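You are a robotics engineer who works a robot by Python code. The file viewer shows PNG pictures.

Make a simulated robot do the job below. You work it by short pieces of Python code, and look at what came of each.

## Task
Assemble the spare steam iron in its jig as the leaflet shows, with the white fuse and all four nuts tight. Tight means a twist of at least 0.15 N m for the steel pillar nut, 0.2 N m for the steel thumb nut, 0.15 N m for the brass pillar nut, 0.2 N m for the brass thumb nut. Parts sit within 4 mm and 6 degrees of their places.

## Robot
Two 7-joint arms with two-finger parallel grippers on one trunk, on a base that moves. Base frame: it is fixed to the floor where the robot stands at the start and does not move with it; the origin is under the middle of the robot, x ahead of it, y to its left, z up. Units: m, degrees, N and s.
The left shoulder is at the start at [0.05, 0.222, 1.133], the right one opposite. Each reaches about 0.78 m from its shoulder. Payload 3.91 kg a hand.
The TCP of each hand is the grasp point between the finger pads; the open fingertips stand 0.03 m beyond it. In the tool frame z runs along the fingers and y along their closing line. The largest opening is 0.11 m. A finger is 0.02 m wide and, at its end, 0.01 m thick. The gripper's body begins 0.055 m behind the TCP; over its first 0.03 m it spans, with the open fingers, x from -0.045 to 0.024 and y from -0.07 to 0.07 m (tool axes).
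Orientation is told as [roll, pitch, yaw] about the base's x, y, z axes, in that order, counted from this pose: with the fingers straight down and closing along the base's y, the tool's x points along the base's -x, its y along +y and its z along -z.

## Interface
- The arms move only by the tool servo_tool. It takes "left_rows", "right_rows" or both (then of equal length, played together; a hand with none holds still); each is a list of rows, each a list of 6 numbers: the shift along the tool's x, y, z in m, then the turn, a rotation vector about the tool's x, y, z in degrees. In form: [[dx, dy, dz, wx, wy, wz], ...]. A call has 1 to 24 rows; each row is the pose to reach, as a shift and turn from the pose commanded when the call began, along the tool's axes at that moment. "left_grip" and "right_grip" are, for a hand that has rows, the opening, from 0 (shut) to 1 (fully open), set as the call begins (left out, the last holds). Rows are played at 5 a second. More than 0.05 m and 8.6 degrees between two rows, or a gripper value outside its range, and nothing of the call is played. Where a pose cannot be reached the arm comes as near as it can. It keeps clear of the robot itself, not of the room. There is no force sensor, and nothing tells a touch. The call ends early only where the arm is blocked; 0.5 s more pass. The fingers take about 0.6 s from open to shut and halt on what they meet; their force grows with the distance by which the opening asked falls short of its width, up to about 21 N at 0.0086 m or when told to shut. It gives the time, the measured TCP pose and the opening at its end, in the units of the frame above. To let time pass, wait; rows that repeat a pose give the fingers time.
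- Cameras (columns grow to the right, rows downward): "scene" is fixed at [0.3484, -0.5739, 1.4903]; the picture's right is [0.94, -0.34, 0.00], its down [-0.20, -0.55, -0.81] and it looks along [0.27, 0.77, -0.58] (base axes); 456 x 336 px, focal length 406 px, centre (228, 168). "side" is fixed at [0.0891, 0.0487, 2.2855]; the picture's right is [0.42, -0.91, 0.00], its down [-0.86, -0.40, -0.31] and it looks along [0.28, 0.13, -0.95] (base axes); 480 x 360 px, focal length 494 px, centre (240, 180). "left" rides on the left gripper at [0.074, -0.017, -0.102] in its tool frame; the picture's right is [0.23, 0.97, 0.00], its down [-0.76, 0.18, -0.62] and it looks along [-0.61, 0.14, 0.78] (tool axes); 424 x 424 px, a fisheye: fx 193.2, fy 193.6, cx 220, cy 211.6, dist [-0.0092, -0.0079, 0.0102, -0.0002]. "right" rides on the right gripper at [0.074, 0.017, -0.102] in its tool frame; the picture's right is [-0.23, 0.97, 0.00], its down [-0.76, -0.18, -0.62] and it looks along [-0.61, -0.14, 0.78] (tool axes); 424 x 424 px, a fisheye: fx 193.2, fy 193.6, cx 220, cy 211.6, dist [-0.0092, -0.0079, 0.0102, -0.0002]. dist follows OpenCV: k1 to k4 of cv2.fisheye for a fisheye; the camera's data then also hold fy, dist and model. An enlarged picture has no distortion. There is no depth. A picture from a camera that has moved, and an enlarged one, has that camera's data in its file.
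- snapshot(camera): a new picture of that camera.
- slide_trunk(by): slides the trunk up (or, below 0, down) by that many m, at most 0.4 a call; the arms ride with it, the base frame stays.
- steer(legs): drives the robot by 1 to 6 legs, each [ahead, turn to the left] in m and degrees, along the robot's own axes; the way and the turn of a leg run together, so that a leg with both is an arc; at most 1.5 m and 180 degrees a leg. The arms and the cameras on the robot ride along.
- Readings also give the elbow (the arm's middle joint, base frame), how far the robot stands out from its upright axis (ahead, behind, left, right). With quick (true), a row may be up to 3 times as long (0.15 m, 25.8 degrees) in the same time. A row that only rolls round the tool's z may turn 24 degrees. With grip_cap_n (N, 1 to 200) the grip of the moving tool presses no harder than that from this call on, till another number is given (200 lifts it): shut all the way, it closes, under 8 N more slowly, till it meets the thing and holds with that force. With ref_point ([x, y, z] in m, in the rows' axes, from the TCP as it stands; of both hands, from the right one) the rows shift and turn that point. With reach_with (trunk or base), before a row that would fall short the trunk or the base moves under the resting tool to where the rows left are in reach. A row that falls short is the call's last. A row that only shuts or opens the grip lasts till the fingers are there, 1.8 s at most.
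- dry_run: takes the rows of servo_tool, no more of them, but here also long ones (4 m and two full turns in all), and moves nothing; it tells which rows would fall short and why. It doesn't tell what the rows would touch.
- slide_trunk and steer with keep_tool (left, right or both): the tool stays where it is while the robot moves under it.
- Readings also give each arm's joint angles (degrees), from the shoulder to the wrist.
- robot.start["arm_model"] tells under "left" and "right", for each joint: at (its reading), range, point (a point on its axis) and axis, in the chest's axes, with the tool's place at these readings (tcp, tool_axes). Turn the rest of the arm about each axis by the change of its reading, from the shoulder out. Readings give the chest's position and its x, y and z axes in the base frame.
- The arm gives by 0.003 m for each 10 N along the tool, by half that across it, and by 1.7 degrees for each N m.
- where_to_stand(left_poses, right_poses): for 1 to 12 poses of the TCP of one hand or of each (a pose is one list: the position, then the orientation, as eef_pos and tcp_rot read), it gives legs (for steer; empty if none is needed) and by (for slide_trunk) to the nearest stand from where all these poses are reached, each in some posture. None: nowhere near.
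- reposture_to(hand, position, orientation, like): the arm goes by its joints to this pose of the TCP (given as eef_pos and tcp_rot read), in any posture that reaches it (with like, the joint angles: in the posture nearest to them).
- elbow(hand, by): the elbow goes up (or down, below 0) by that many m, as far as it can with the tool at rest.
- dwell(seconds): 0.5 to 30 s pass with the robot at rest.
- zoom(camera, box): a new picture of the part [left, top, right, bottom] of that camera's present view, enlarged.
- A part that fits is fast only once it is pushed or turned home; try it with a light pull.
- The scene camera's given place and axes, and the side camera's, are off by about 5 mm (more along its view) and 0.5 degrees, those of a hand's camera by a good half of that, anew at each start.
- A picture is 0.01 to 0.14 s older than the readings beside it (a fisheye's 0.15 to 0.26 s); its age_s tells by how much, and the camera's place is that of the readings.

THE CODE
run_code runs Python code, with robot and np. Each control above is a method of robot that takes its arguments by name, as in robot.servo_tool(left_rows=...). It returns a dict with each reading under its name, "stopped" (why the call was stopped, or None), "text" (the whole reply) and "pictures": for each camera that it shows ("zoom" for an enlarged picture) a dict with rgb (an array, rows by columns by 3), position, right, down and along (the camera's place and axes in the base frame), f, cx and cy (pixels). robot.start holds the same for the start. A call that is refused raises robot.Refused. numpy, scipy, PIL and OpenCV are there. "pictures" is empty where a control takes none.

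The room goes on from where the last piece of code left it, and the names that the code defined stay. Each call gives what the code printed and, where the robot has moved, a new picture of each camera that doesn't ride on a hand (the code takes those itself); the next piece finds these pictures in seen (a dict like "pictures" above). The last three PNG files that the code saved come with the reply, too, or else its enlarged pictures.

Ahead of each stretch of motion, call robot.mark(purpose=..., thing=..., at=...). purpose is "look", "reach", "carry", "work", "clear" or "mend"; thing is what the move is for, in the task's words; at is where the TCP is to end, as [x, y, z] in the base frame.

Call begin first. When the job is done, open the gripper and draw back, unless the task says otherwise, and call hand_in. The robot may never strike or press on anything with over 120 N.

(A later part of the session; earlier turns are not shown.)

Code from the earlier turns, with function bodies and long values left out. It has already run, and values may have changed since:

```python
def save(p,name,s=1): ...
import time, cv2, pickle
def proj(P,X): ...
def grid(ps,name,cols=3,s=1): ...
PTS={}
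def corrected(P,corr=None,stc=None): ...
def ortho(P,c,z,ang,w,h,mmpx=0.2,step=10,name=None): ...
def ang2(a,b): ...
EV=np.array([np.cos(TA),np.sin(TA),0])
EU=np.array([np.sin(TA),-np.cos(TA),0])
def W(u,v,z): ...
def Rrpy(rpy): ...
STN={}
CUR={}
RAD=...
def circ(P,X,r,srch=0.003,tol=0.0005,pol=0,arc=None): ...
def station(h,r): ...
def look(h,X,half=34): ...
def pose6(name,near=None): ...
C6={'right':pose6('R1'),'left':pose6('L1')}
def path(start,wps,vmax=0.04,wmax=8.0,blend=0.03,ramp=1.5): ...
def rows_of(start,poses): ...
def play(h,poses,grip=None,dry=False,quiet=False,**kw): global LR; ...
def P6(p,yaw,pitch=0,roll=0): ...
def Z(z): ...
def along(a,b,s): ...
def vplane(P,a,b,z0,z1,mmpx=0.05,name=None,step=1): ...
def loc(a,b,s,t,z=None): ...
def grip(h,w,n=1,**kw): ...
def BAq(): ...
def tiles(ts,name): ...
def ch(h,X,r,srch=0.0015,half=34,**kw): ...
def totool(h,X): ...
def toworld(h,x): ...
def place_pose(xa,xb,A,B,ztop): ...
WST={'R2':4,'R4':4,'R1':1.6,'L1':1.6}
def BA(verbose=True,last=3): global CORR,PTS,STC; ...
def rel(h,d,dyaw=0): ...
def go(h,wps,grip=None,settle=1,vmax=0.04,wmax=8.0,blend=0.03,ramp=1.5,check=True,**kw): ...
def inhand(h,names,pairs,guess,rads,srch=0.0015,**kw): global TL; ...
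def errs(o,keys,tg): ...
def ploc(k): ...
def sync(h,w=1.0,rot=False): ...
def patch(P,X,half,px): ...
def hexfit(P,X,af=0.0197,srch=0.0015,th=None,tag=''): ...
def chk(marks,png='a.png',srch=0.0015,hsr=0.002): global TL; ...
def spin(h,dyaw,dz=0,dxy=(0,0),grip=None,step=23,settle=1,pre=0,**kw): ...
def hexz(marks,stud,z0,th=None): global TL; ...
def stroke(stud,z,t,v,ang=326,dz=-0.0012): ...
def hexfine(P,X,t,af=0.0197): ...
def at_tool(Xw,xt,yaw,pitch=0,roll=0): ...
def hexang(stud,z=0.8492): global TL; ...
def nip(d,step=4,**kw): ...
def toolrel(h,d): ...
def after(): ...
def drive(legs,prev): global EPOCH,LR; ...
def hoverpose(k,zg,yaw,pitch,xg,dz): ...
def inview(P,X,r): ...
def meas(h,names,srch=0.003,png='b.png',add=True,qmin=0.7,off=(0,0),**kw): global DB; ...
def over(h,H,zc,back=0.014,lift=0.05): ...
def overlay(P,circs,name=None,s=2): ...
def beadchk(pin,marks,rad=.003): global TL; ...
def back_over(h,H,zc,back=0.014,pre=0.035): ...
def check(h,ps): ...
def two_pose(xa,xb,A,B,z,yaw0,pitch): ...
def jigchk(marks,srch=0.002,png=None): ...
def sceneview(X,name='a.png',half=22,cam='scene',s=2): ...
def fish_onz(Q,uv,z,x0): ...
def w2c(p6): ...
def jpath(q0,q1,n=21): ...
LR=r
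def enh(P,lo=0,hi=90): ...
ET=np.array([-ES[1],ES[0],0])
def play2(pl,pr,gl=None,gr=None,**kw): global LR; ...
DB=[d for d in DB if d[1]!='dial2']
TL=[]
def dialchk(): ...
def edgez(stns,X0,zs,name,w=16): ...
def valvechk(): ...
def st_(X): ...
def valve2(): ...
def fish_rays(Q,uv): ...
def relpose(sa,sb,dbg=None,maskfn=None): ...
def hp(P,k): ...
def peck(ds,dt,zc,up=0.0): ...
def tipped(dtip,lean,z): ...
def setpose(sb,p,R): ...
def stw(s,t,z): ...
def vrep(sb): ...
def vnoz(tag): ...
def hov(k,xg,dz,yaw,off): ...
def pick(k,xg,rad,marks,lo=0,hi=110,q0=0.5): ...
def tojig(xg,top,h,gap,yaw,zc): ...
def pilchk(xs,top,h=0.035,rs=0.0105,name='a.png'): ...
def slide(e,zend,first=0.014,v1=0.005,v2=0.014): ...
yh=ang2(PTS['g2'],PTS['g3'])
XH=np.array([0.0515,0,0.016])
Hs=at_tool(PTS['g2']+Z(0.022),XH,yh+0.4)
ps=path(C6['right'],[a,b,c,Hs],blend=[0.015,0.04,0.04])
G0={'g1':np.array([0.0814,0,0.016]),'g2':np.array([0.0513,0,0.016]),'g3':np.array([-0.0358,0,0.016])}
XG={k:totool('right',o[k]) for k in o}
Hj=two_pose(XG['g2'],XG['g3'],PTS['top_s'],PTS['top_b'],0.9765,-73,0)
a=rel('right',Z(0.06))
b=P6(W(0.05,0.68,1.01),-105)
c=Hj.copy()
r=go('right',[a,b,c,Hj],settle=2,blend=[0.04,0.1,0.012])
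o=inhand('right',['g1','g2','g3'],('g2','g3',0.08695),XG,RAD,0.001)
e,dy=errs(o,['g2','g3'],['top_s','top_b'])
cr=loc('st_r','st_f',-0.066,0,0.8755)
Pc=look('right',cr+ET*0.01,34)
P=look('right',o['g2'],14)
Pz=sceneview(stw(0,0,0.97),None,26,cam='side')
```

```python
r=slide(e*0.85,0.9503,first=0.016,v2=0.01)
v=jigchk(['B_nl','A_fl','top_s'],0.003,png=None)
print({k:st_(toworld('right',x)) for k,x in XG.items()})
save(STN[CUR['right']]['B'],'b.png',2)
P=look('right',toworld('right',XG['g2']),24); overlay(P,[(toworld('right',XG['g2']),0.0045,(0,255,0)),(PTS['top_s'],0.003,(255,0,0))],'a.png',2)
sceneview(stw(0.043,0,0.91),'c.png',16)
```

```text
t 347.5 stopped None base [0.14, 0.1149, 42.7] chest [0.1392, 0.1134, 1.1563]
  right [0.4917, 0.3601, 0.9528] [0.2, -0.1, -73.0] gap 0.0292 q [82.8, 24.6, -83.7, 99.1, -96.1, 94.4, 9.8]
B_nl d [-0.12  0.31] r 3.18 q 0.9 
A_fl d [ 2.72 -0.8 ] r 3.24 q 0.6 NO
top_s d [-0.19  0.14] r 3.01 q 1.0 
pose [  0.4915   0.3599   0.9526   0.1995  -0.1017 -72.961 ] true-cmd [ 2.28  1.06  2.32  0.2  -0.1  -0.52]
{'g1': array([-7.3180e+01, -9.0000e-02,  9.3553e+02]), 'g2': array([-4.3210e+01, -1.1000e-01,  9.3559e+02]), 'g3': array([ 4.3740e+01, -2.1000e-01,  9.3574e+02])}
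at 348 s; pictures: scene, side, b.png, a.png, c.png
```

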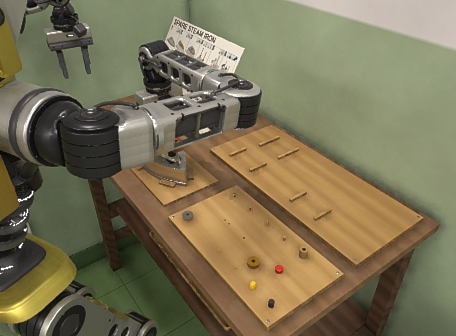

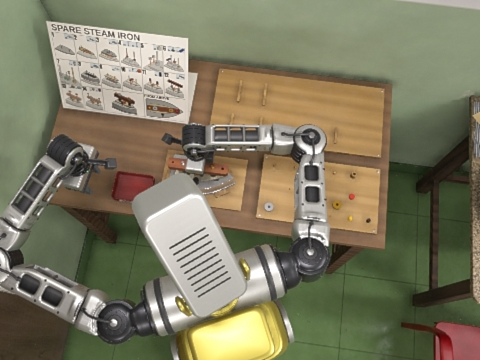

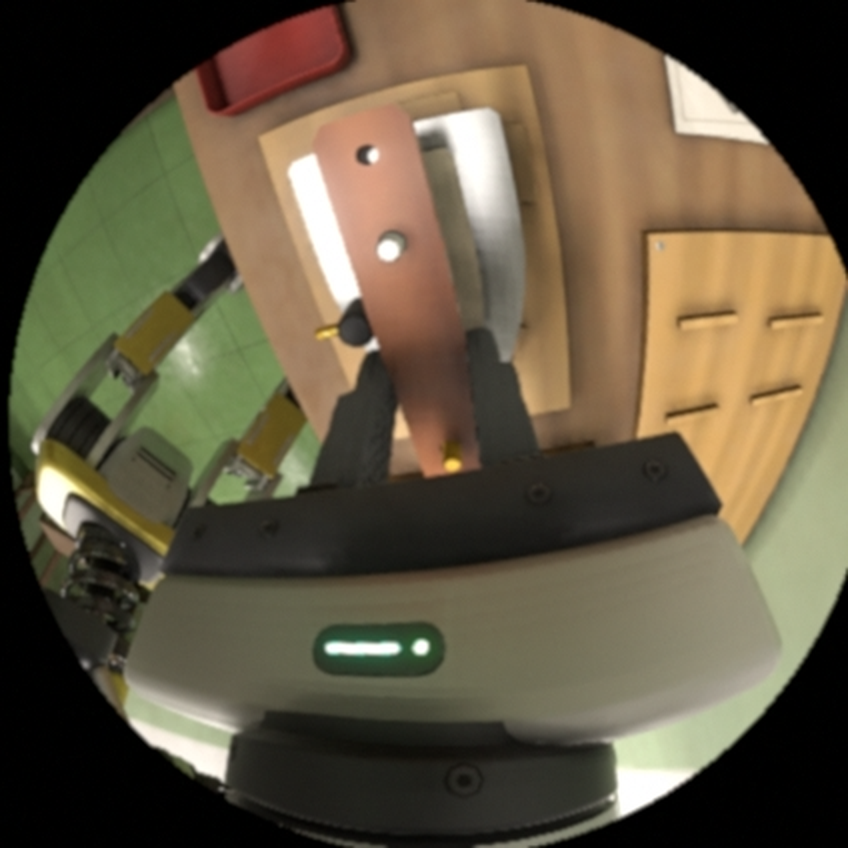

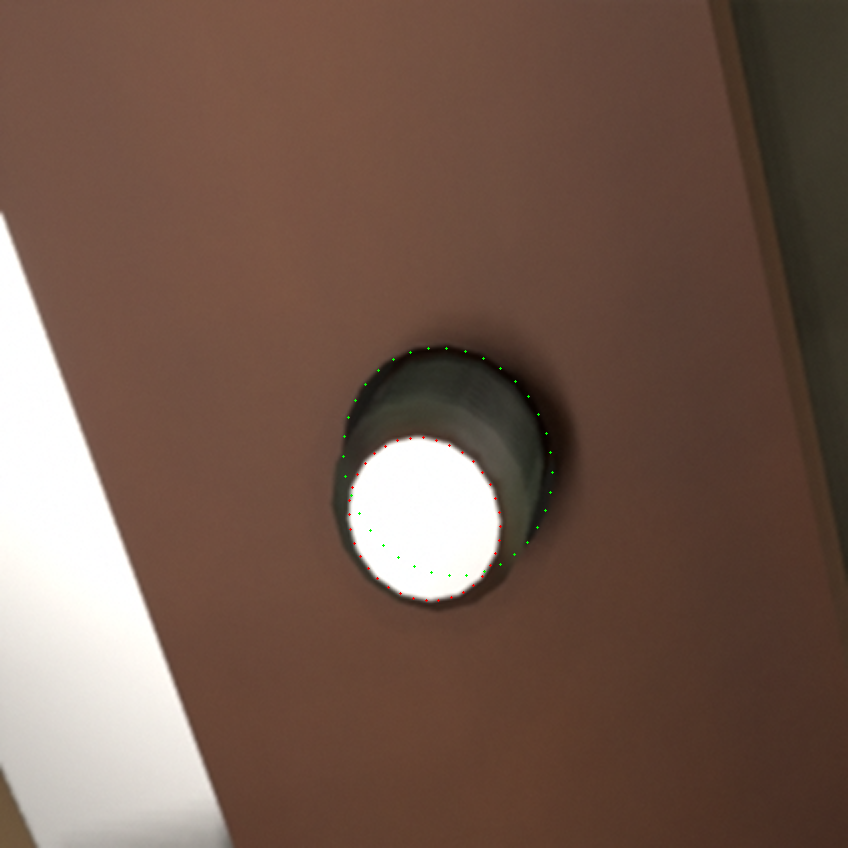

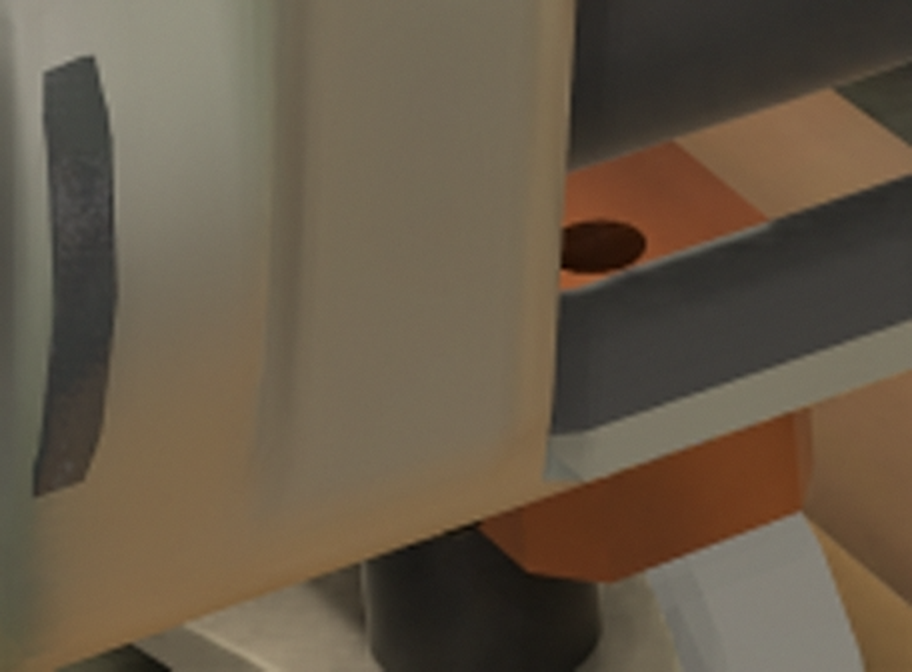

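```python
PTS['h1']=toworld('right',XG['g1']); RAD['h1']=0.0033; PTS['h4']=toworld('right',XG['g3']+[-0.030,0,0]); RAD['h4']=0.0045
robot.mark(purpose='clear',thing='handle',at=[float(x) for x in rel('right',Z(0.05))[:3]])
XN=np.array([0,0,0.019])
Hs=hov('tn_s',XN,0.022,17.4,np.array([-0.0005,0.0002,0.0005]))
a=C6['right'].copy(); a[2]=1.005; b=P6(W(-0.09,0.555,1.005),-45); c=Hs.copy(); c[2]=0.93; c[:3]+=EV*0.01-EU*0.01; c[5]=10
ps=path(C6['right'],[a,b,c,Hs],blend=[0.015,0.04,0.04]); check('right',ps)
r=play('right',[rel('right',Z(0.001))],grip=0.042,quiet=True)
robot.mark(purpose='reach',thing='steel thumb nut',at=[float(x) for x in Hs[:3]-Z(0.022)])
r=go('right',[a,b,c,Hs],settle=2,blend=[0.015,0.04,0.04]); WST[CUR['right']]=3
v=jigchk(['tn_s','A_nl','tn_b'],0.004,png='a.png'); print((totool('right',PTS['tn_s'])*1000).round(2))
save(look('right',PTS['tn_s'],34),'b.png',2)
sceneview(stw(0,0,0.92),'c.png',28,cam='side')
```

```text
t 351.6 stopped None base [0.14, 0.1149, 42.7] chest [0.1393, 0.1136, 1.1562]
  right [0.4931, 0.1372, 0.8684] [0.1, 0.1, 16.9] gap 0.0421 q [64.9, 67.6, -88.2, 138.3, -112.4, 82.9, -82.1]
tn_s d [0.07 0.32] r 4.32 q 0.92 
A_nl d [-0.15  0.26] r 3.05 q 0.88 
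tn_b d [ 0.45 -0.36] r 4.1 q 1.0 
pose [4.93700e-01 1.36700e-01 8.68000e-01 2.19400e-01 1.23000e-02 1.69532e+01] true-cmd [ 0.44  1.66  0.3   0.22  0.01 -0.45]
[ 1.31 -1.28 40.79]
at 352 s; pictures: scene, side, a.png, b.png, c.png
```

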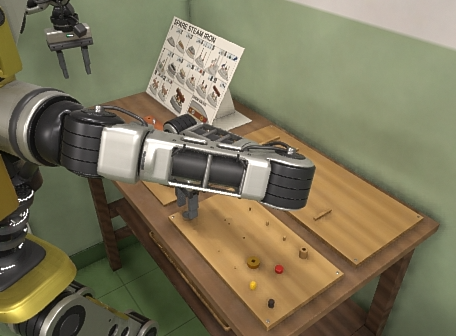

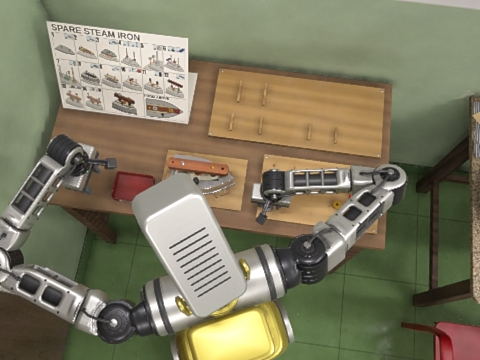

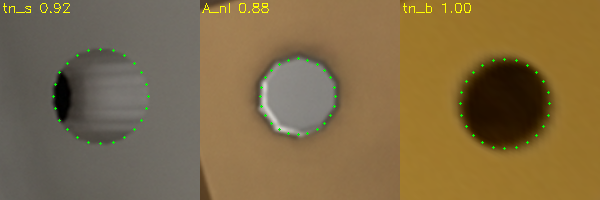

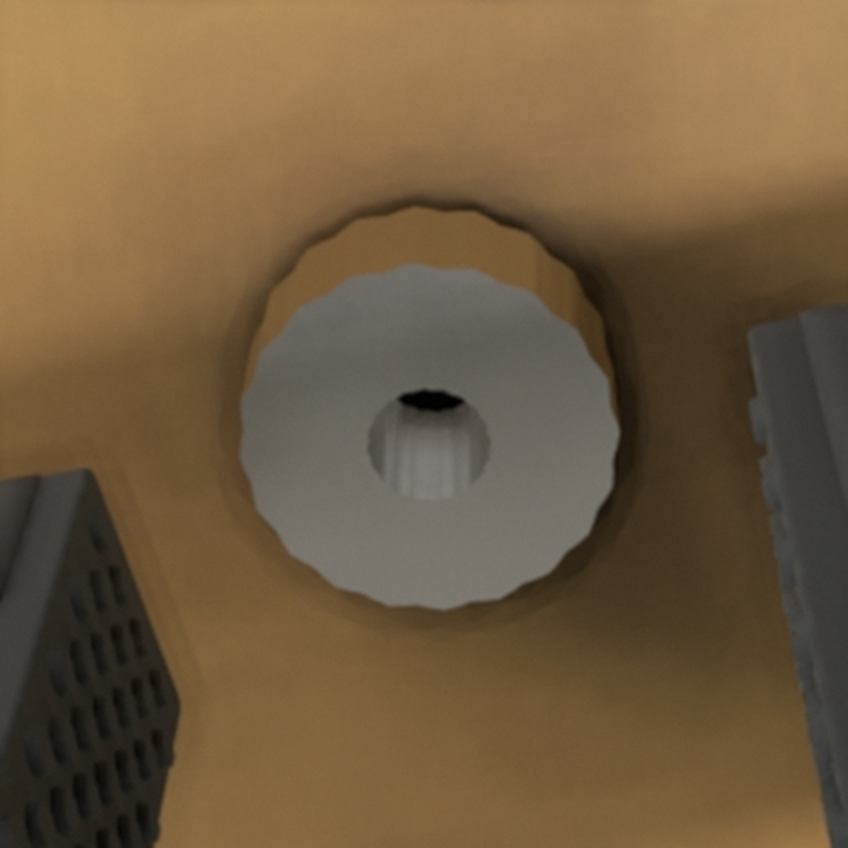

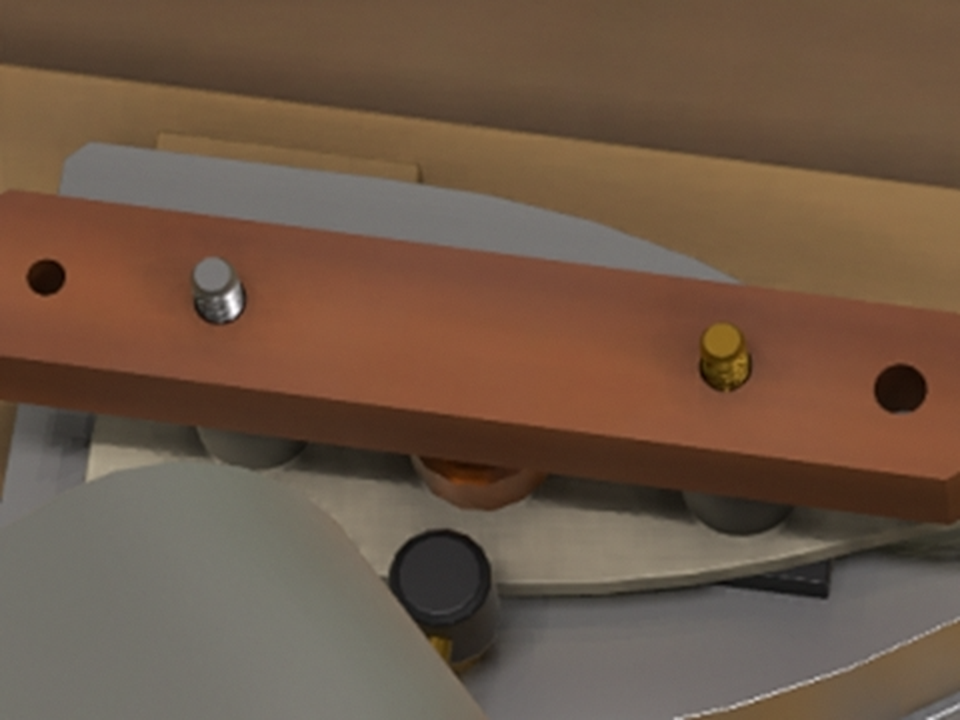

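```python
XN1=pick('tn_s',XN,0.0043,['A_nl','tn_b'],0,200)
assert np.abs(XN1-XN).max()<0.003 and 0.025<LR['right_finger_gap']<0.031
DB=[d for d in DB]; 
offJ=np.array([0.0025,0.0015,0.0012])
Y0=100
H=at_tool(np.r_[PTS['top_s'][:2],0.9468+0.005+0.014],XN1,Y0); H[:3]-=offJ
a=rel('right',Z(0.05)); b=P6(W(-0.07,0.55,1.0),55); c=H.copy(); c[2]=1.002
robot.mark(purpose='carry',thing='steel thumb nut',at=[float(H[0]),float(H[1]),0.974])
r=go('right',[a,b,c,H],settle=2,blend=[0.03,0.04,0.01]); WST[CUR['right']]=3
save(STN[CUR['right']]['B'],'b.png',2)
v=jigchk(['top_b','h4','h1','B_nl','A_fl','vt'],0.003,png='c.png')
print('nut-pillar',((toworld('right',XN1+[0,0,0.014])-PTS['top_s'])*1000).round(2))
```

```text
t 353.3 stopped None base [0.14, 0.1149, 42.7] chest [0.1388, 0.1128, 1.1527]
  right [0.4924, 0.1354, 0.8464] [0.2, 0.0, 16.8] gap 0.0258 q [65.1, 67.0, -92.7, 136.8, -115.6, 79.8, -81.6]
A_nl d [-0.3   0.01] r 3.05 q 0.82 
tn_b d [0.05 0.37] r 4.05 q 0.99 
in hand [ 0.56 -0.03 19.65] 4.31 0.76
t 356.4 stopped None base [0.14, 0.1149, 42.7] chest [0.1389, 0.1147, 1.1591]
  right [0.4786, 0.4109, 0.9848] [0.0, -0.2, 99.5] gap 0.0258 q [86.7, 14.7, -82.4, 87.4, -93.6, 96.5, -164.5]
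top_b d [0.96 0.34] r 2.98 q 0.93 
h4 d [0.74 0.71] r 4.31 q 0.88 
h1 d [ 1.08 -1.67] r 3.32 q 0.47 NO
B_nl d [0.64 0.16] r 3.3 q 0.89 
A_fl d [1.19 0.73] r 3.28 q 1.0 
vt d [0.56 0.49] r 7.61 q 0.43 NO
pose [ 4.76600e-01  4.10600e-01  9.84900e-01  2.47000e-02 -1.67800e-01
  9.95055e+01] true-cmd [ 2.65  2.11  0.64  0.02 -0.17 -0.49]
nut-pillar [0.11 0.7  4.47]
at 356 s; pictures: scene, side, a.png, b.png, c.png
```

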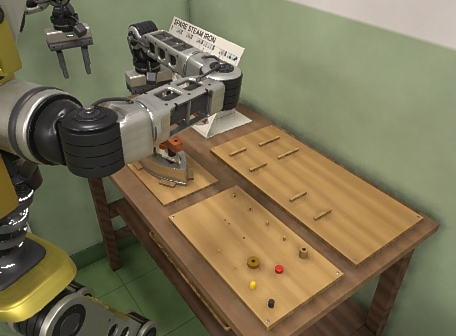

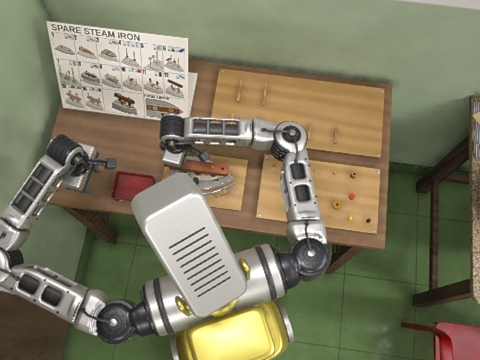

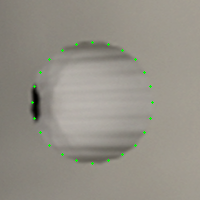

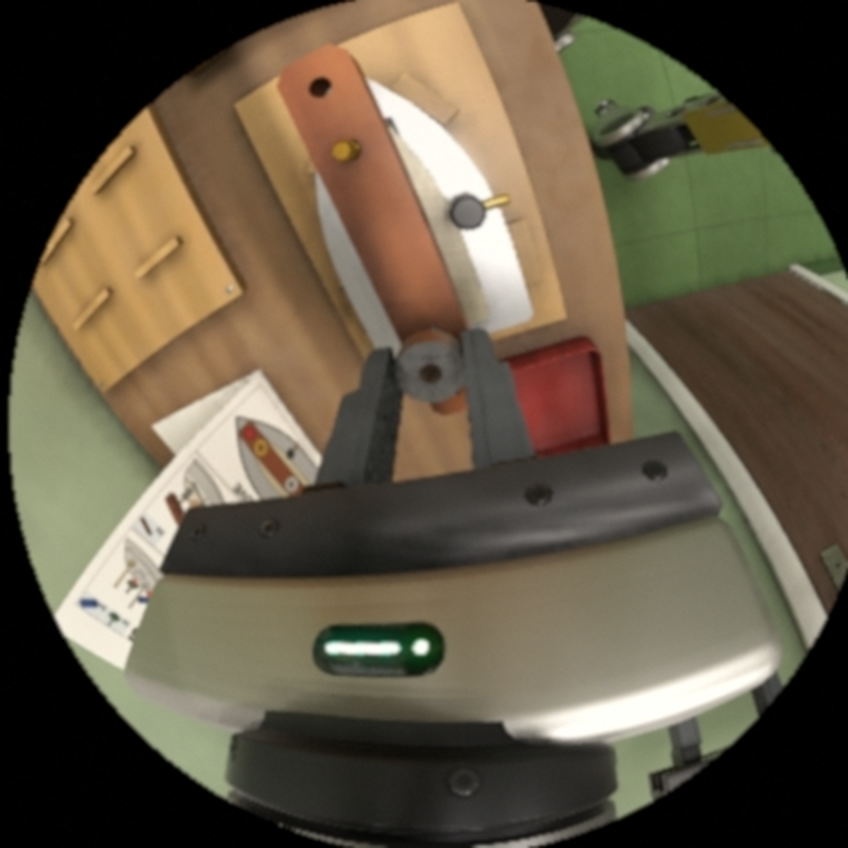

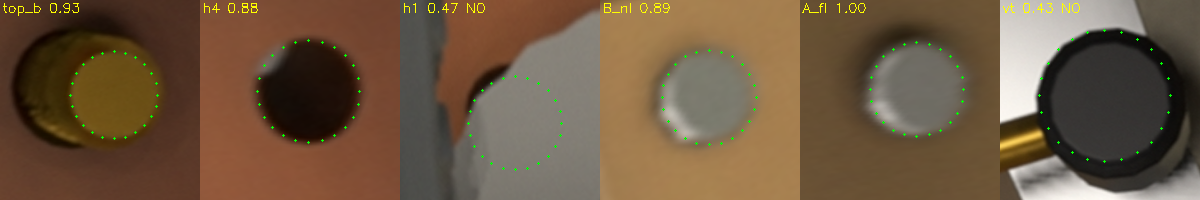

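```python
e=toworld('right',XN1+[0,0,0.014])-PTS['top_s']; d=np.r_[-e[:2],0]
r=go('right',[rel('right',d+Z(-0.002)),rel('right',d+Z(-0.0115))],settle=2,vmax=0.004,blend=0.001)
def nutchk(top,xn,marks,png='a.png'):
    WST[CUR['right']]=3
    meas('right',marks,0.003,png=None); BAq(); v=pose6(CUR['right'],C6['right'][5])
    X0=toworld('right',xn); P=look('right',X0,30); X,rr,q,t=circ(enh(P,0,200),X0,0.0043,0.002)
    print('true-cmd',((v-C6['right'])*[1e3,1e3,1e3,1,1,1]).round(2),'in hand',(totool('right',X)*1000).round(2),round(rr*1000,2),round(q,2),'nut',st_(X),'pillar',st_(PTS[top]))
    if png: save(P,png,2)
    return X
X=nutchk('top_s',XN1,['top_b','h4','B_nl','A_fl'])
```

```text
t 357.9 stopped None base [0.14, 0.1149, 42.7] chest [0.139, 0.1148, 1.159]
  right [0.4765, 0.4093, 0.9725] [0.1, -0.2, 99.4] gap 0.0258 q [85.5, 14.9, -83.1, 87.6, -94.5, 95.3, -164.4]
top_b d [-0.52 -0.82] r 2.98 q 0.97 
h4 d [-0.83 -0.4 ] r 4.34 q 0.96 
B_nl d [-0.53 -1.02] r 3.28 q 0.88 
A_fl d [-0.63 -0.26] r 3.27 q 1.0 
true-cmd [ 2.61  1.94  0.38  0.1  -0.14 -0.52] in hand [5.500e-01 1.000e-02 1.965e+01] 4.3 1.0 nut [-4.3290e+01  4.0000e-02  9.5348e+02] pillar [-4.3460e+01  1.8000e-01  9.4676e+02]
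at 358 s; pictures: scene, side, a.png
```

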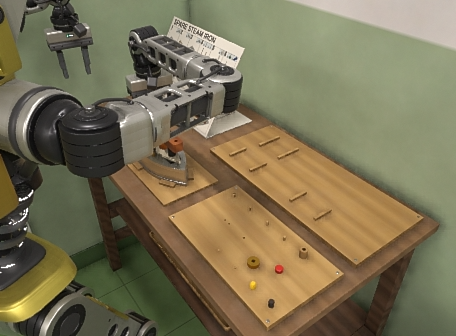

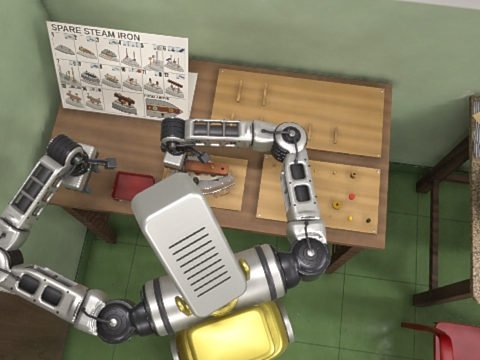

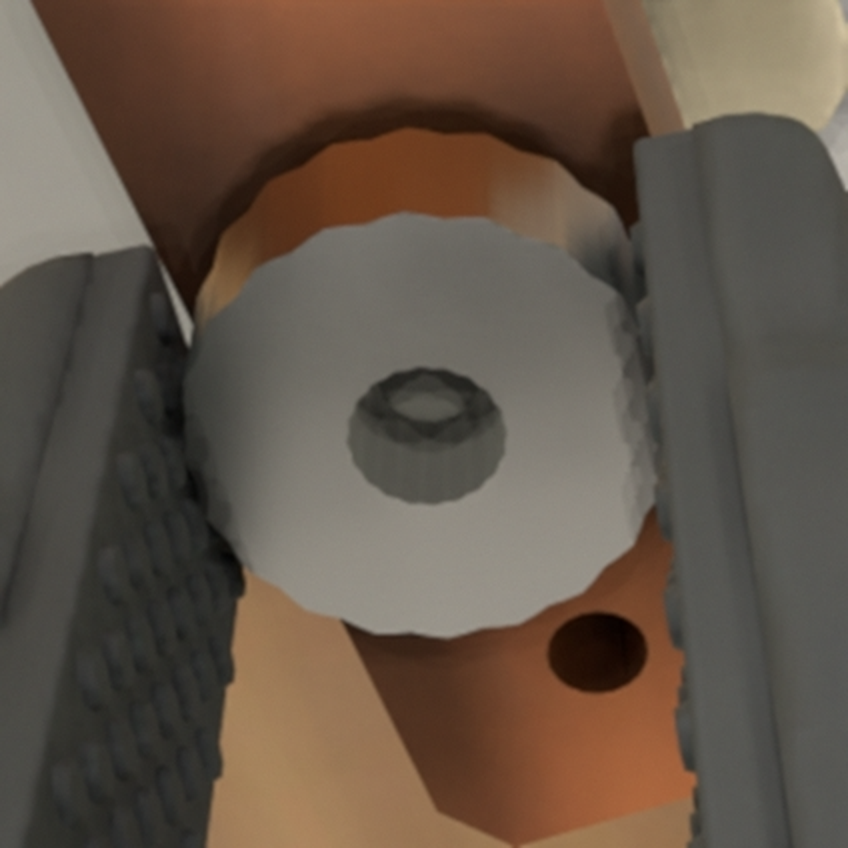

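```python
def spin2(dyaw,dz,xn,settle=1,step=23,pre=None,grip=None,quiet=False):
    c=C6['right']; ax=c[:3]+Rrpy(c[3:])@xn; ps=path(c,[rel('right',Z(dz),dyaw)],wmax=step,ramp=1.2)
    for p in ps: p[:2]=(ax-Rrpy(p[3:])@xn)[:2]
    if pre is not None: ps[:,2]+=pre; p0=c.copy(); p0[2]+=pre; ps=np.vstack([p0,ps])
    ps=np.vstack([ps]+[ps[-1:]]*settle); r=play('right',ps,grip,quiet=quiet,quick=True)
    if settle: station('right',r)
    return r
robot.mark(purpose='work',thing='steel thumb nut',at=[float(x) for x in np.r_[C6['right'][:2],0.969]])
r=spin2(-326,-0.0012,XN1,settle=2,pre=-0.0015)
X=nutchk('top_s',XN1,['top_b','h4','B_nl','A_fl'])
```

```text
t 361.8 stopped None base [0.14, 0.1149, 42.7] chest [0.138, 0.115, 1.1559]
  right [0.4755, 0.4098, 0.9716] [-0.2, 0.2, 133.4] gap 0.0258 q [80.0, 13.7, -75.9, 87.7, -100.6, 101.2, 161.2]
top_b d [-0.27  0.07] r 3.01 q 1.0 
h4 d [-0.42  0.24] r 4.41 q 0.96 
B_nl d [-0.75 -0.2 ] r 3.14 q 0.93 
A_fl out of view
true-cmd [ 2.6   2.1   2.09 -0.24  0.05 -0.65] in hand [ 0.59 -0.04 19.65] 4.3 1.0 nut [-4.3360e+01  2.3000e-01  9.5249e+02] pillar [-4.3460e+01  1.8000e-01  9.4676e+02]
at 362 s; pictures: scene, side, a.png
```

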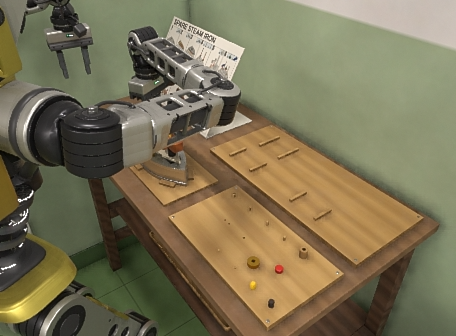

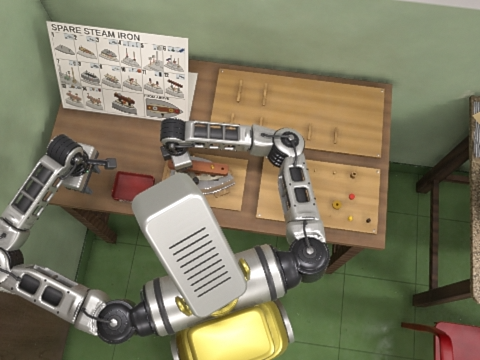

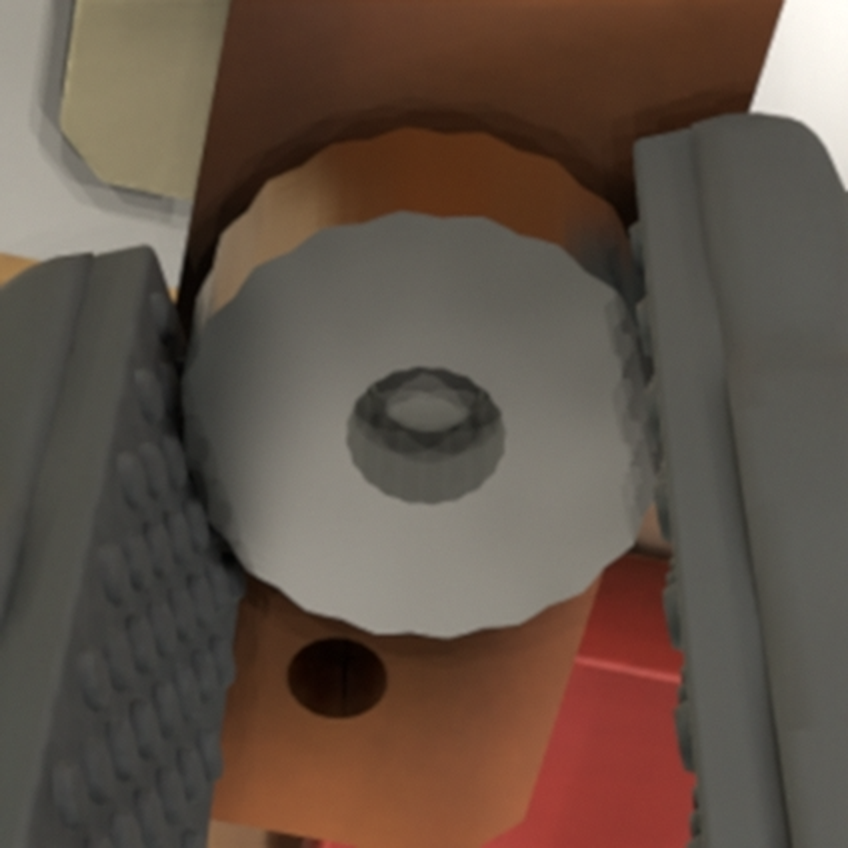

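```python
Pn=look('right',X,34); print(st_(X))
cam=corrected(Pn)['position']; az=ang2(X,cam)
ts=[ortho(Pn,X,X[2]-dz,az-90,34,40,0.06,2) for dz in (0,0.012)]; grid(ts,'a.png',2,1)
r=grip('right',0.036,1,quiet=True)
r=spin2(326,0.0015,XN1,settle=2)
X=nutchk('top_s',XN1,['top_b','h4','B_nl','A_fl'],'b.png')
```

```text
[-4.3360e+01  2.3000e-01  9.5249e+02]
t 366.1 stopped None base [0.14, 0.1149, 42.7] chest [0.1381, 0.1151, 1.1559]
  right [0.4767, 0.4096, 0.9727] [-0.3, 0.1, 99.7] gap 0.036 q [87.5, 15.0, -85.5, 87.7, -92.8, 93.9, -164.4]
top_b d [-0.17  0.48] r 3.0 q 0.99 
h4 d [-0.2   0.38] r 4.38 q 0.94 
B_nl d [0.5  0.69] r 3.34 q 0.93 
A_fl d [0.2  0.41] r 3.3 q 1.0 
true-cmd [ 2.69  1.21  0.52 -0.21  0.03 -0.2 ] in hand [-0.14  0.03 19.65] 4.29 1.0 nut [-4.3170e+01  7.0000e-02  9.5242e+02] pillar [-4.3450e+01  1.8000e-01  9.4676e+02]
at 366 s; pictures: scene, side, a.png, b.png
```

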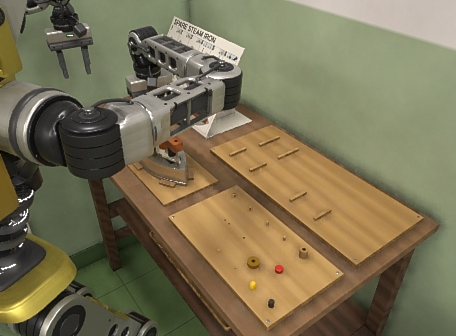

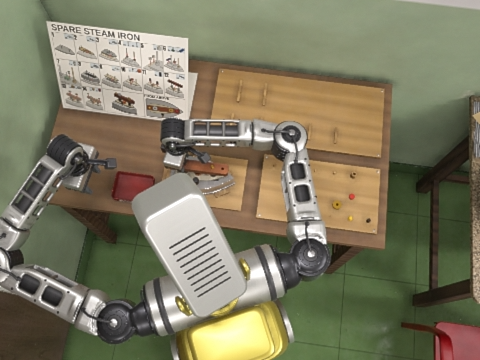

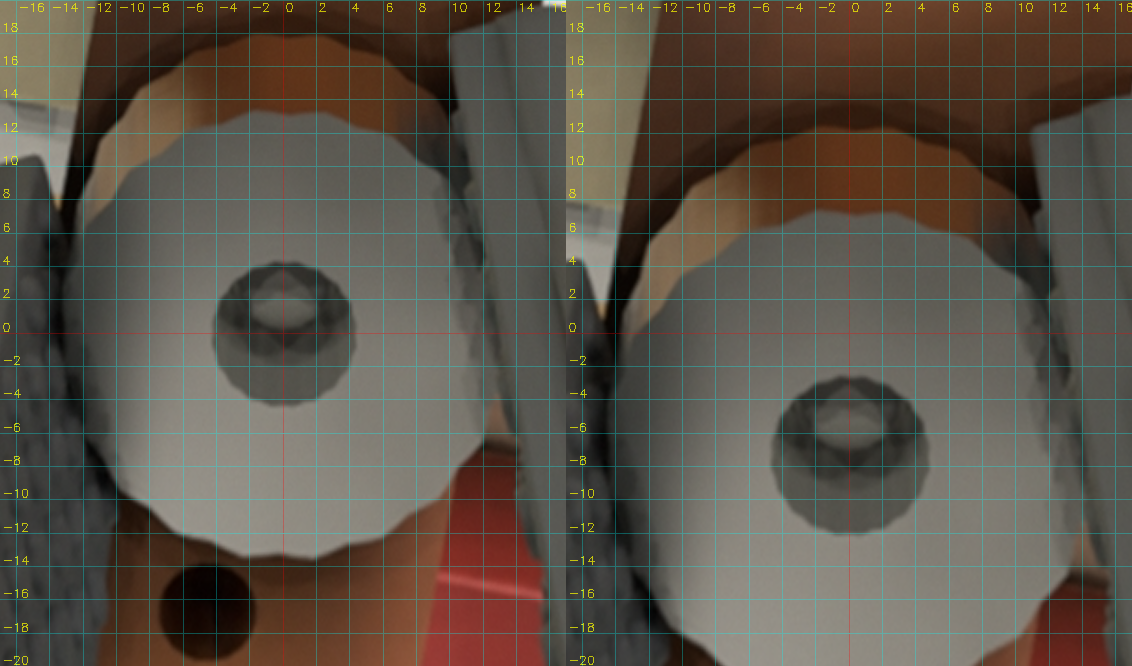

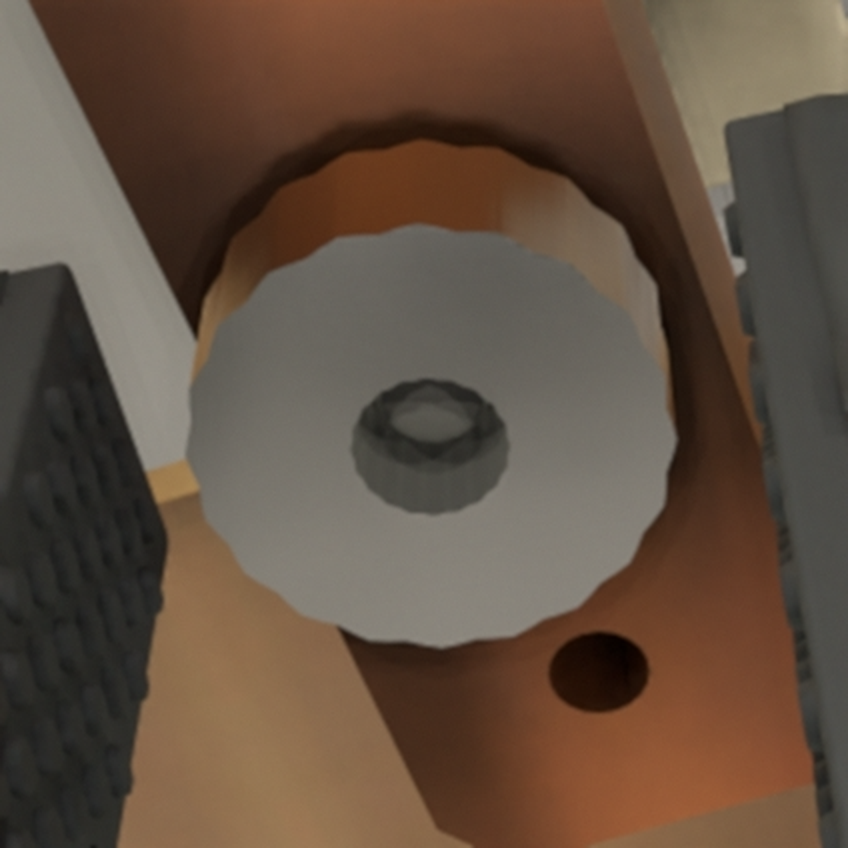

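```python
def lobes(X,n=20):
    P=look('right',X,34); Q=corrected(P); az=np.radians(ang2(X,Q['position'])); im=cv2.GaussianBlur(P['rgb'].astype(np.float32),(0,0),0.7)
    th=az+np.radians(np.r_[np.arange(-36,36,0.5),np.arange(144,216,0.5)]); rr=np.arange(0.0123,0.0146,0.00004)
    Wp=X+rr[None,:,None]*np.stack([np.cos(th),np.sin(th),0*th],1)[:,None,:]; uv=(proj(Q,Wp.reshape(-1,3)).reshape(len(th),len(rr),2)-0.5).astype(np.float32)
    S=cv2.remap(im,uv[...,0],uv[...,1],cv2.INTER_CUBIC); g=np.linalg.norm(np.gradient(S,axis=1),axis=2); g=g**4; e=(g*rr).sum(1)/g.sum(1); out=[]
    for sl in (slice(0,144),slice(144,288)):
        t=th[sl]; tt=t-t.mean(); A=np.c_[np.cos(n*t),np.sin(n*t),np.ones(144),tt,tt**2]; c=np.linalg.lstsq(A,e[sl],rcond=None)[0]
        out.append((np.degrees(np.arctan2(c[1],c[0]))/n%(360/n),np.hypot(c[0],c[1])*1000))
    z=sum(a*np.exp(1j*np.radians(p*n)) for p,a in out); ph=np.degrees(np.angle(z))/n%(360/n)
    return ph,np.round(out,2).tolist()
print(lobes(X))
MKS=['top_b','h4','B_nl','A_fl']; XN0=np.array([0,0,XN1[2]])
def nstroke(top,xn,marks,ang=326,dz=-0.00105,back=True):
    X=nutchk(top,xn,[],None); p0=lobes(X)[0]; y0=pose6(CUR['right'],C6['right'][5])[5]
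    grip('right',0,1,quiet=True); r=spin2(-ang,dz,XN0,settle=2,quiet=True)
    X2=nutchk(top,xn,marks); p1,dd=lobes(X2); y1=pose6(CUR['right'],C6['right'][5])[5]
    print('>> gap',r['right_finger_gap'],'dz',round((X2[2]-X[2])*1000,2),'slip mod 18',round((p1-p0-(y1-y0)+9)%18-9,1),dd,'yaw lag',round(y1-C6['right'][5],2),'read',r['right_tcp_rot'])
    return X2
X=nstroke('top_s',XN0,['top_b','h4','B_nl'])
```

```text
(np.float64(16.911565389015802), [[16.8, 0.16], [17.02, 0.16]])
true-cmd [ 2.69  1.21  0.52 -0.21  0.03 -0.2 ] in hand [-0.2   0.04 19.65] 4.3 1.0 nut [-4.3230e+01  7.0000e-02  9.5242e+02] pillar [-4.3450e+01  1.8000e-01  9.4676e+02]
top_b d [-0.23  0.38] r 3.02 q 1.0 
h4 d [-0.23  0.55] r 4.42 q 0.96 
B_nl d [-0.61  0.38] r 3.1 q 0.89 
true-cmd [ 2.72  1.58  1.1  -0.12 -0.03 -0.58] in hand [ 0.21  0.05 19.65] 4.29 1.0 nut [-4.3220e+01  2.3000e-01  9.5195e+02] pillar [-4.3450e+01  1.8000e-01  9.4676e+02]
>> gap 0.0256 dz -0.48 slip mod 18 -0.5 [[13.74, 0.16], [14.08, 0.16]] yaw lag -0.58 read [-0.2, 0.0, 133.4]
at 370 s; pictures: scene, side, a.png
```

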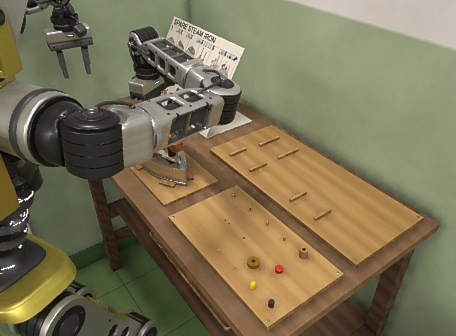

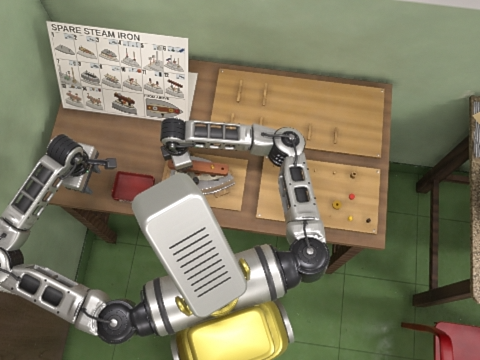

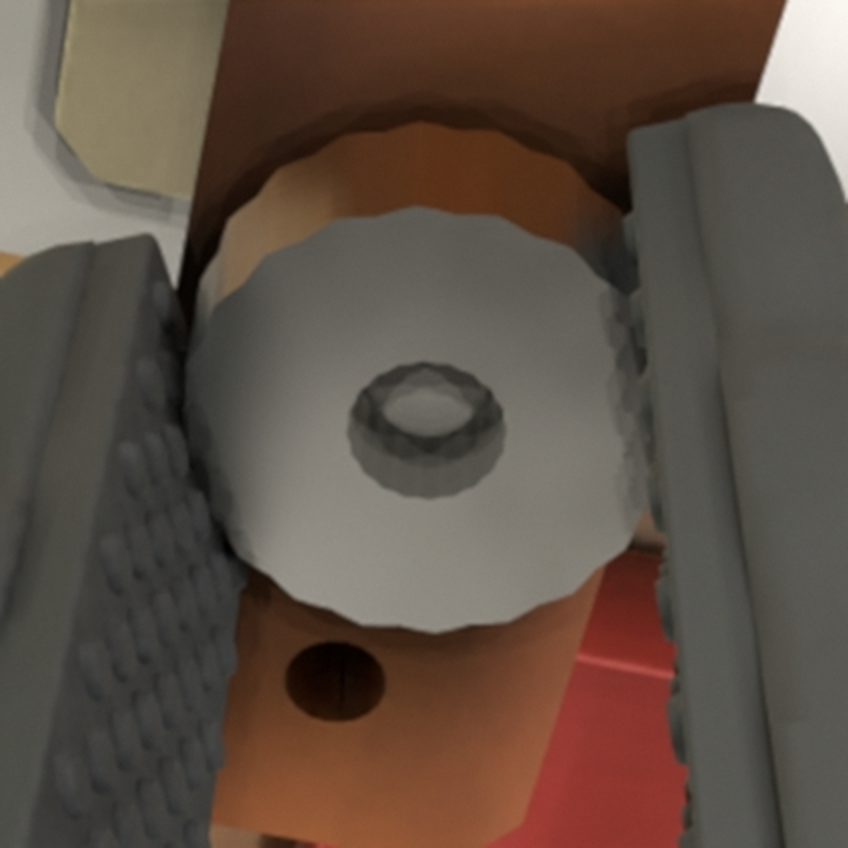

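```python
def wind(ang=326,dz=0,xn=None):
    grip('right',0.036,1,quiet=True); r=spin2(ang,dz,XN0,settle=2,quiet=True)
    WST[CUR['right']]=3; meas('right',MK_,0.003,png=None); BAq()
MK_=MKS
wind(dz=-0.0003); X=nstroke('top_s',XN0,['top_b','h4','B_nl'])
```

```text
top_b d [-0.83  0.5 ] r 2.99 q 1.0 
h4 d [-0.79  0.47] r 4.38 q 0.96 
B_nl d [-0.14  0.5 ] r 3.32 q 0.89 
A_fl d [-0.24  0.57] r 3.29 q 1.0 
true-cmd [ 2.68  1.2   0.62 -0.18 -0.16 -0.38] in hand [-0.18  0.11 19.65] 4.3 1.0 nut [-4.3280e+01 -1.0000e-02  9.5117e+02] pillar [-4.3450e+01  1.7000e-01  9.4675e+02]
top_b d [0.9  0.25] r 3.02 q 1.0 
h4 d [0.85 0.37] r 4.4 q 0.96 
B_nl d [0.5  0.04] r 3.15 q 0.89 
true-cmd [ 2.49  1.92  1.04 -0.13 -0.13 -0.71] in hand [ 0.63  0.03 19.65] 4.3 1.0 nut [-4.3260e+01  2.9000e-01  9.5054e+02] pillar [-4.3450e+01  1.8000e-01  9.4675e+02]
>> gap 0.0243 dz -0.62 slip mod 18 0.2 [[11.6, 0.16], [11.81, 0.16]] yaw lag -0.71 read [-0.2, -0.2, 133.3]
at 379 s; pictures: scene, side, a.png
```

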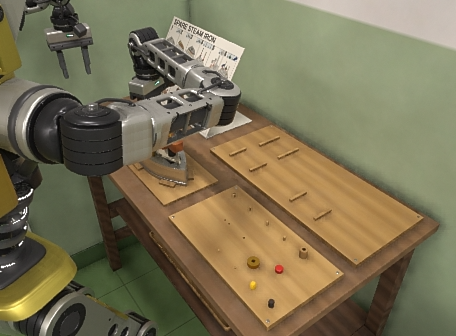

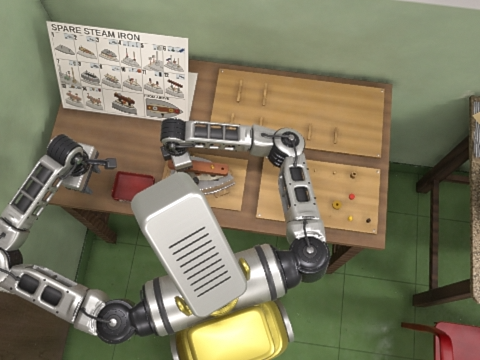

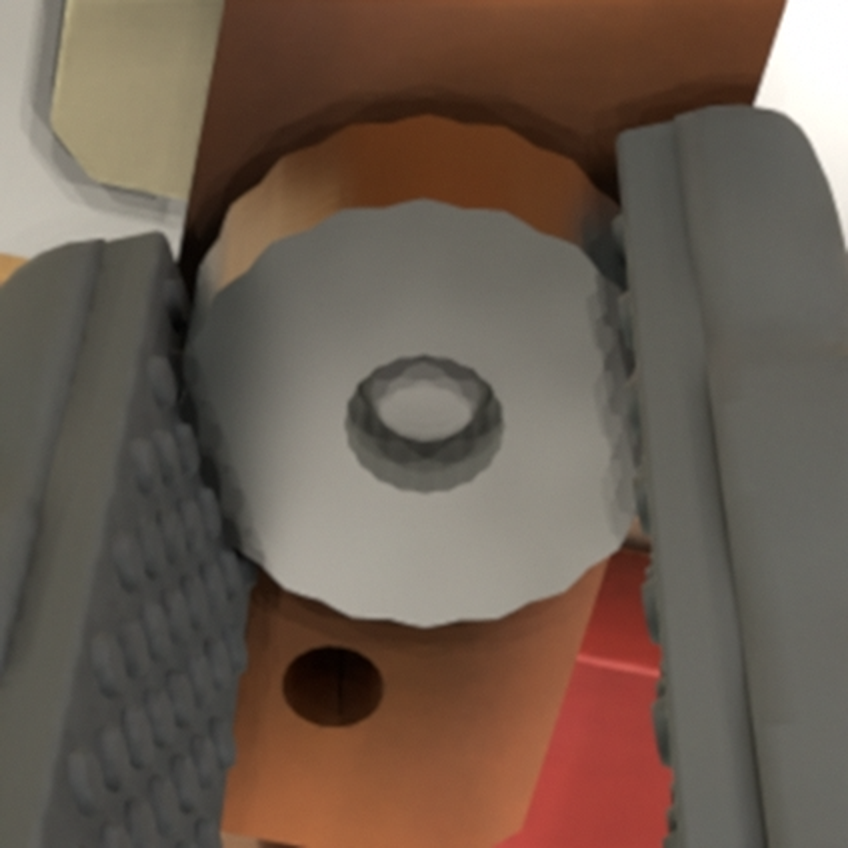

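```python
def piece(top,ang,marks,dz=None,png='a.png'):
    global PH
    r=spin2(-ang,-0.0011*ang/326 if dz is None else dz,XN0,settle=1,quiet=True)
    WST[CUR['right']]=3
    with contextlib.redirect_stdout(io.StringIO()): X2=nutchk(top,XN0,marks,png)
    p1,dd=lobes(X2); y1=pose6(CUR['right'],C6['right'][5])[5]; slip=(p1-PH[0]-(y1-PH[1])+9)%18-9
    lag=(r['right_tcp_rot'][2]-C6['right'][5]+180)%360-180
    print('yaw',round(C6['right'][5],1),'gap',r['right_finger_gap'],'slip',round(slip,1),'lag',round(lag,2),round(y1-C6['right'][5],2),'z',round(X2[2],4),dd[0][1]); return slip,lag
import contextlib,io
def regrip(top):
    global PH
    X=nutchk(top,XN0,[],None); PH=(lobes(X)[0],pose6(CUR['right'],C6['right'][5])[5]); grip('right',0,1,quiet=True)
wind(dz=-0.0002); regrip('top_s')
ALL=['top_b','h4','h1','B_nl']
for ang in (150,60,58,58):
    s,l=piece('top_s',ang,ALL)
    if abs(s)>1.5 or l>0.1: break
```

```text
top_b d [ 0.33 -0.43] r 3.0 q 0.92 
h4 d [ 0.3  -0.47] r 4.39 q 0.99 
B_nl d [ 0.82 -0.38] r 3.32 q 0.9 
A_fl d [ 0.66 -0.57] r 3.29 q 1.0 
true-cmd [ 2.92  1.3   0.92 -0.18 -0.24 -0.23] in hand [-0.02  0.25 19.65] 4.29 1.0 nut [-4.3200e+01  8.0000e-02  9.5022e+02] pillar [-4.3450e+01  1.7000e-01  9.4675e+02]
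yaw -50.0 gap 0.0242 slip -6.3 lag -0.7 -0.6 z 0.9496 0.16
at 386 s; pictures: scene, side, a.png
```

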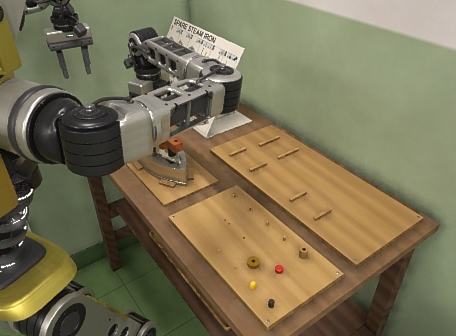

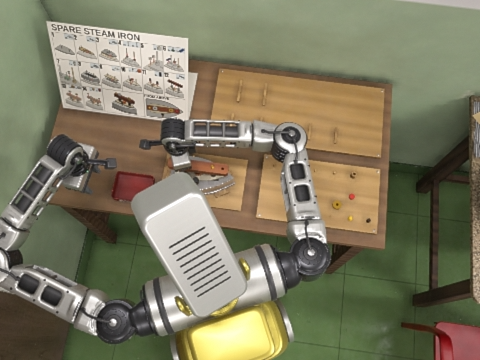

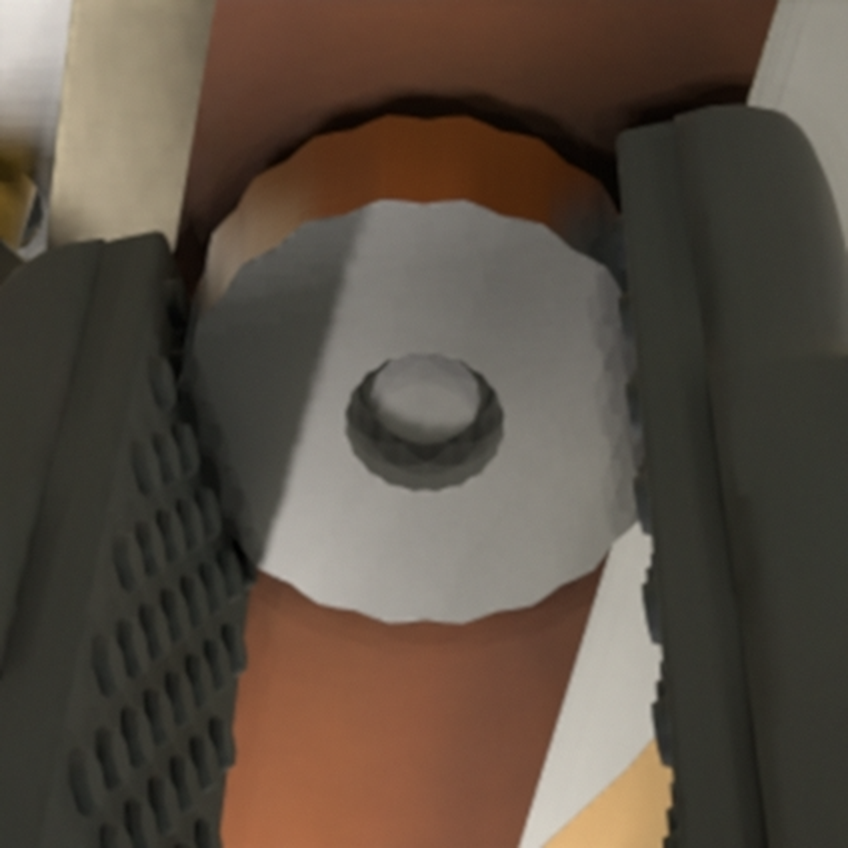

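```python
def rebase(top):
    global PH
    with contextlib.redirect_stdout(io.StringIO()): X=nutchk(top,XN0,[],None)
    PH=(lobes(X)[0],pose6(CUR['right'],C6['right'][5])[5])
rebase('top_s')
for ang in (60,58,58):
    s,l=piece('top_s',ang,ALL)
    if abs(s)>1.0 or l>-0.1: break
```

```text
yaw -110.0 gap 0.0242 slip -0.1 lag -0.6 -0.63 z 0.95 0.16
yaw -168.0 gap 0.0242 slip 0.1 lag -0.5 -0.45 z 0.95 0.16
yaw -226.0 gap 0.0242 slip 0.0 lag -0.7 -0.69 z 0.95 0.16
at 389 s; pictures: scene, side, a.png
```

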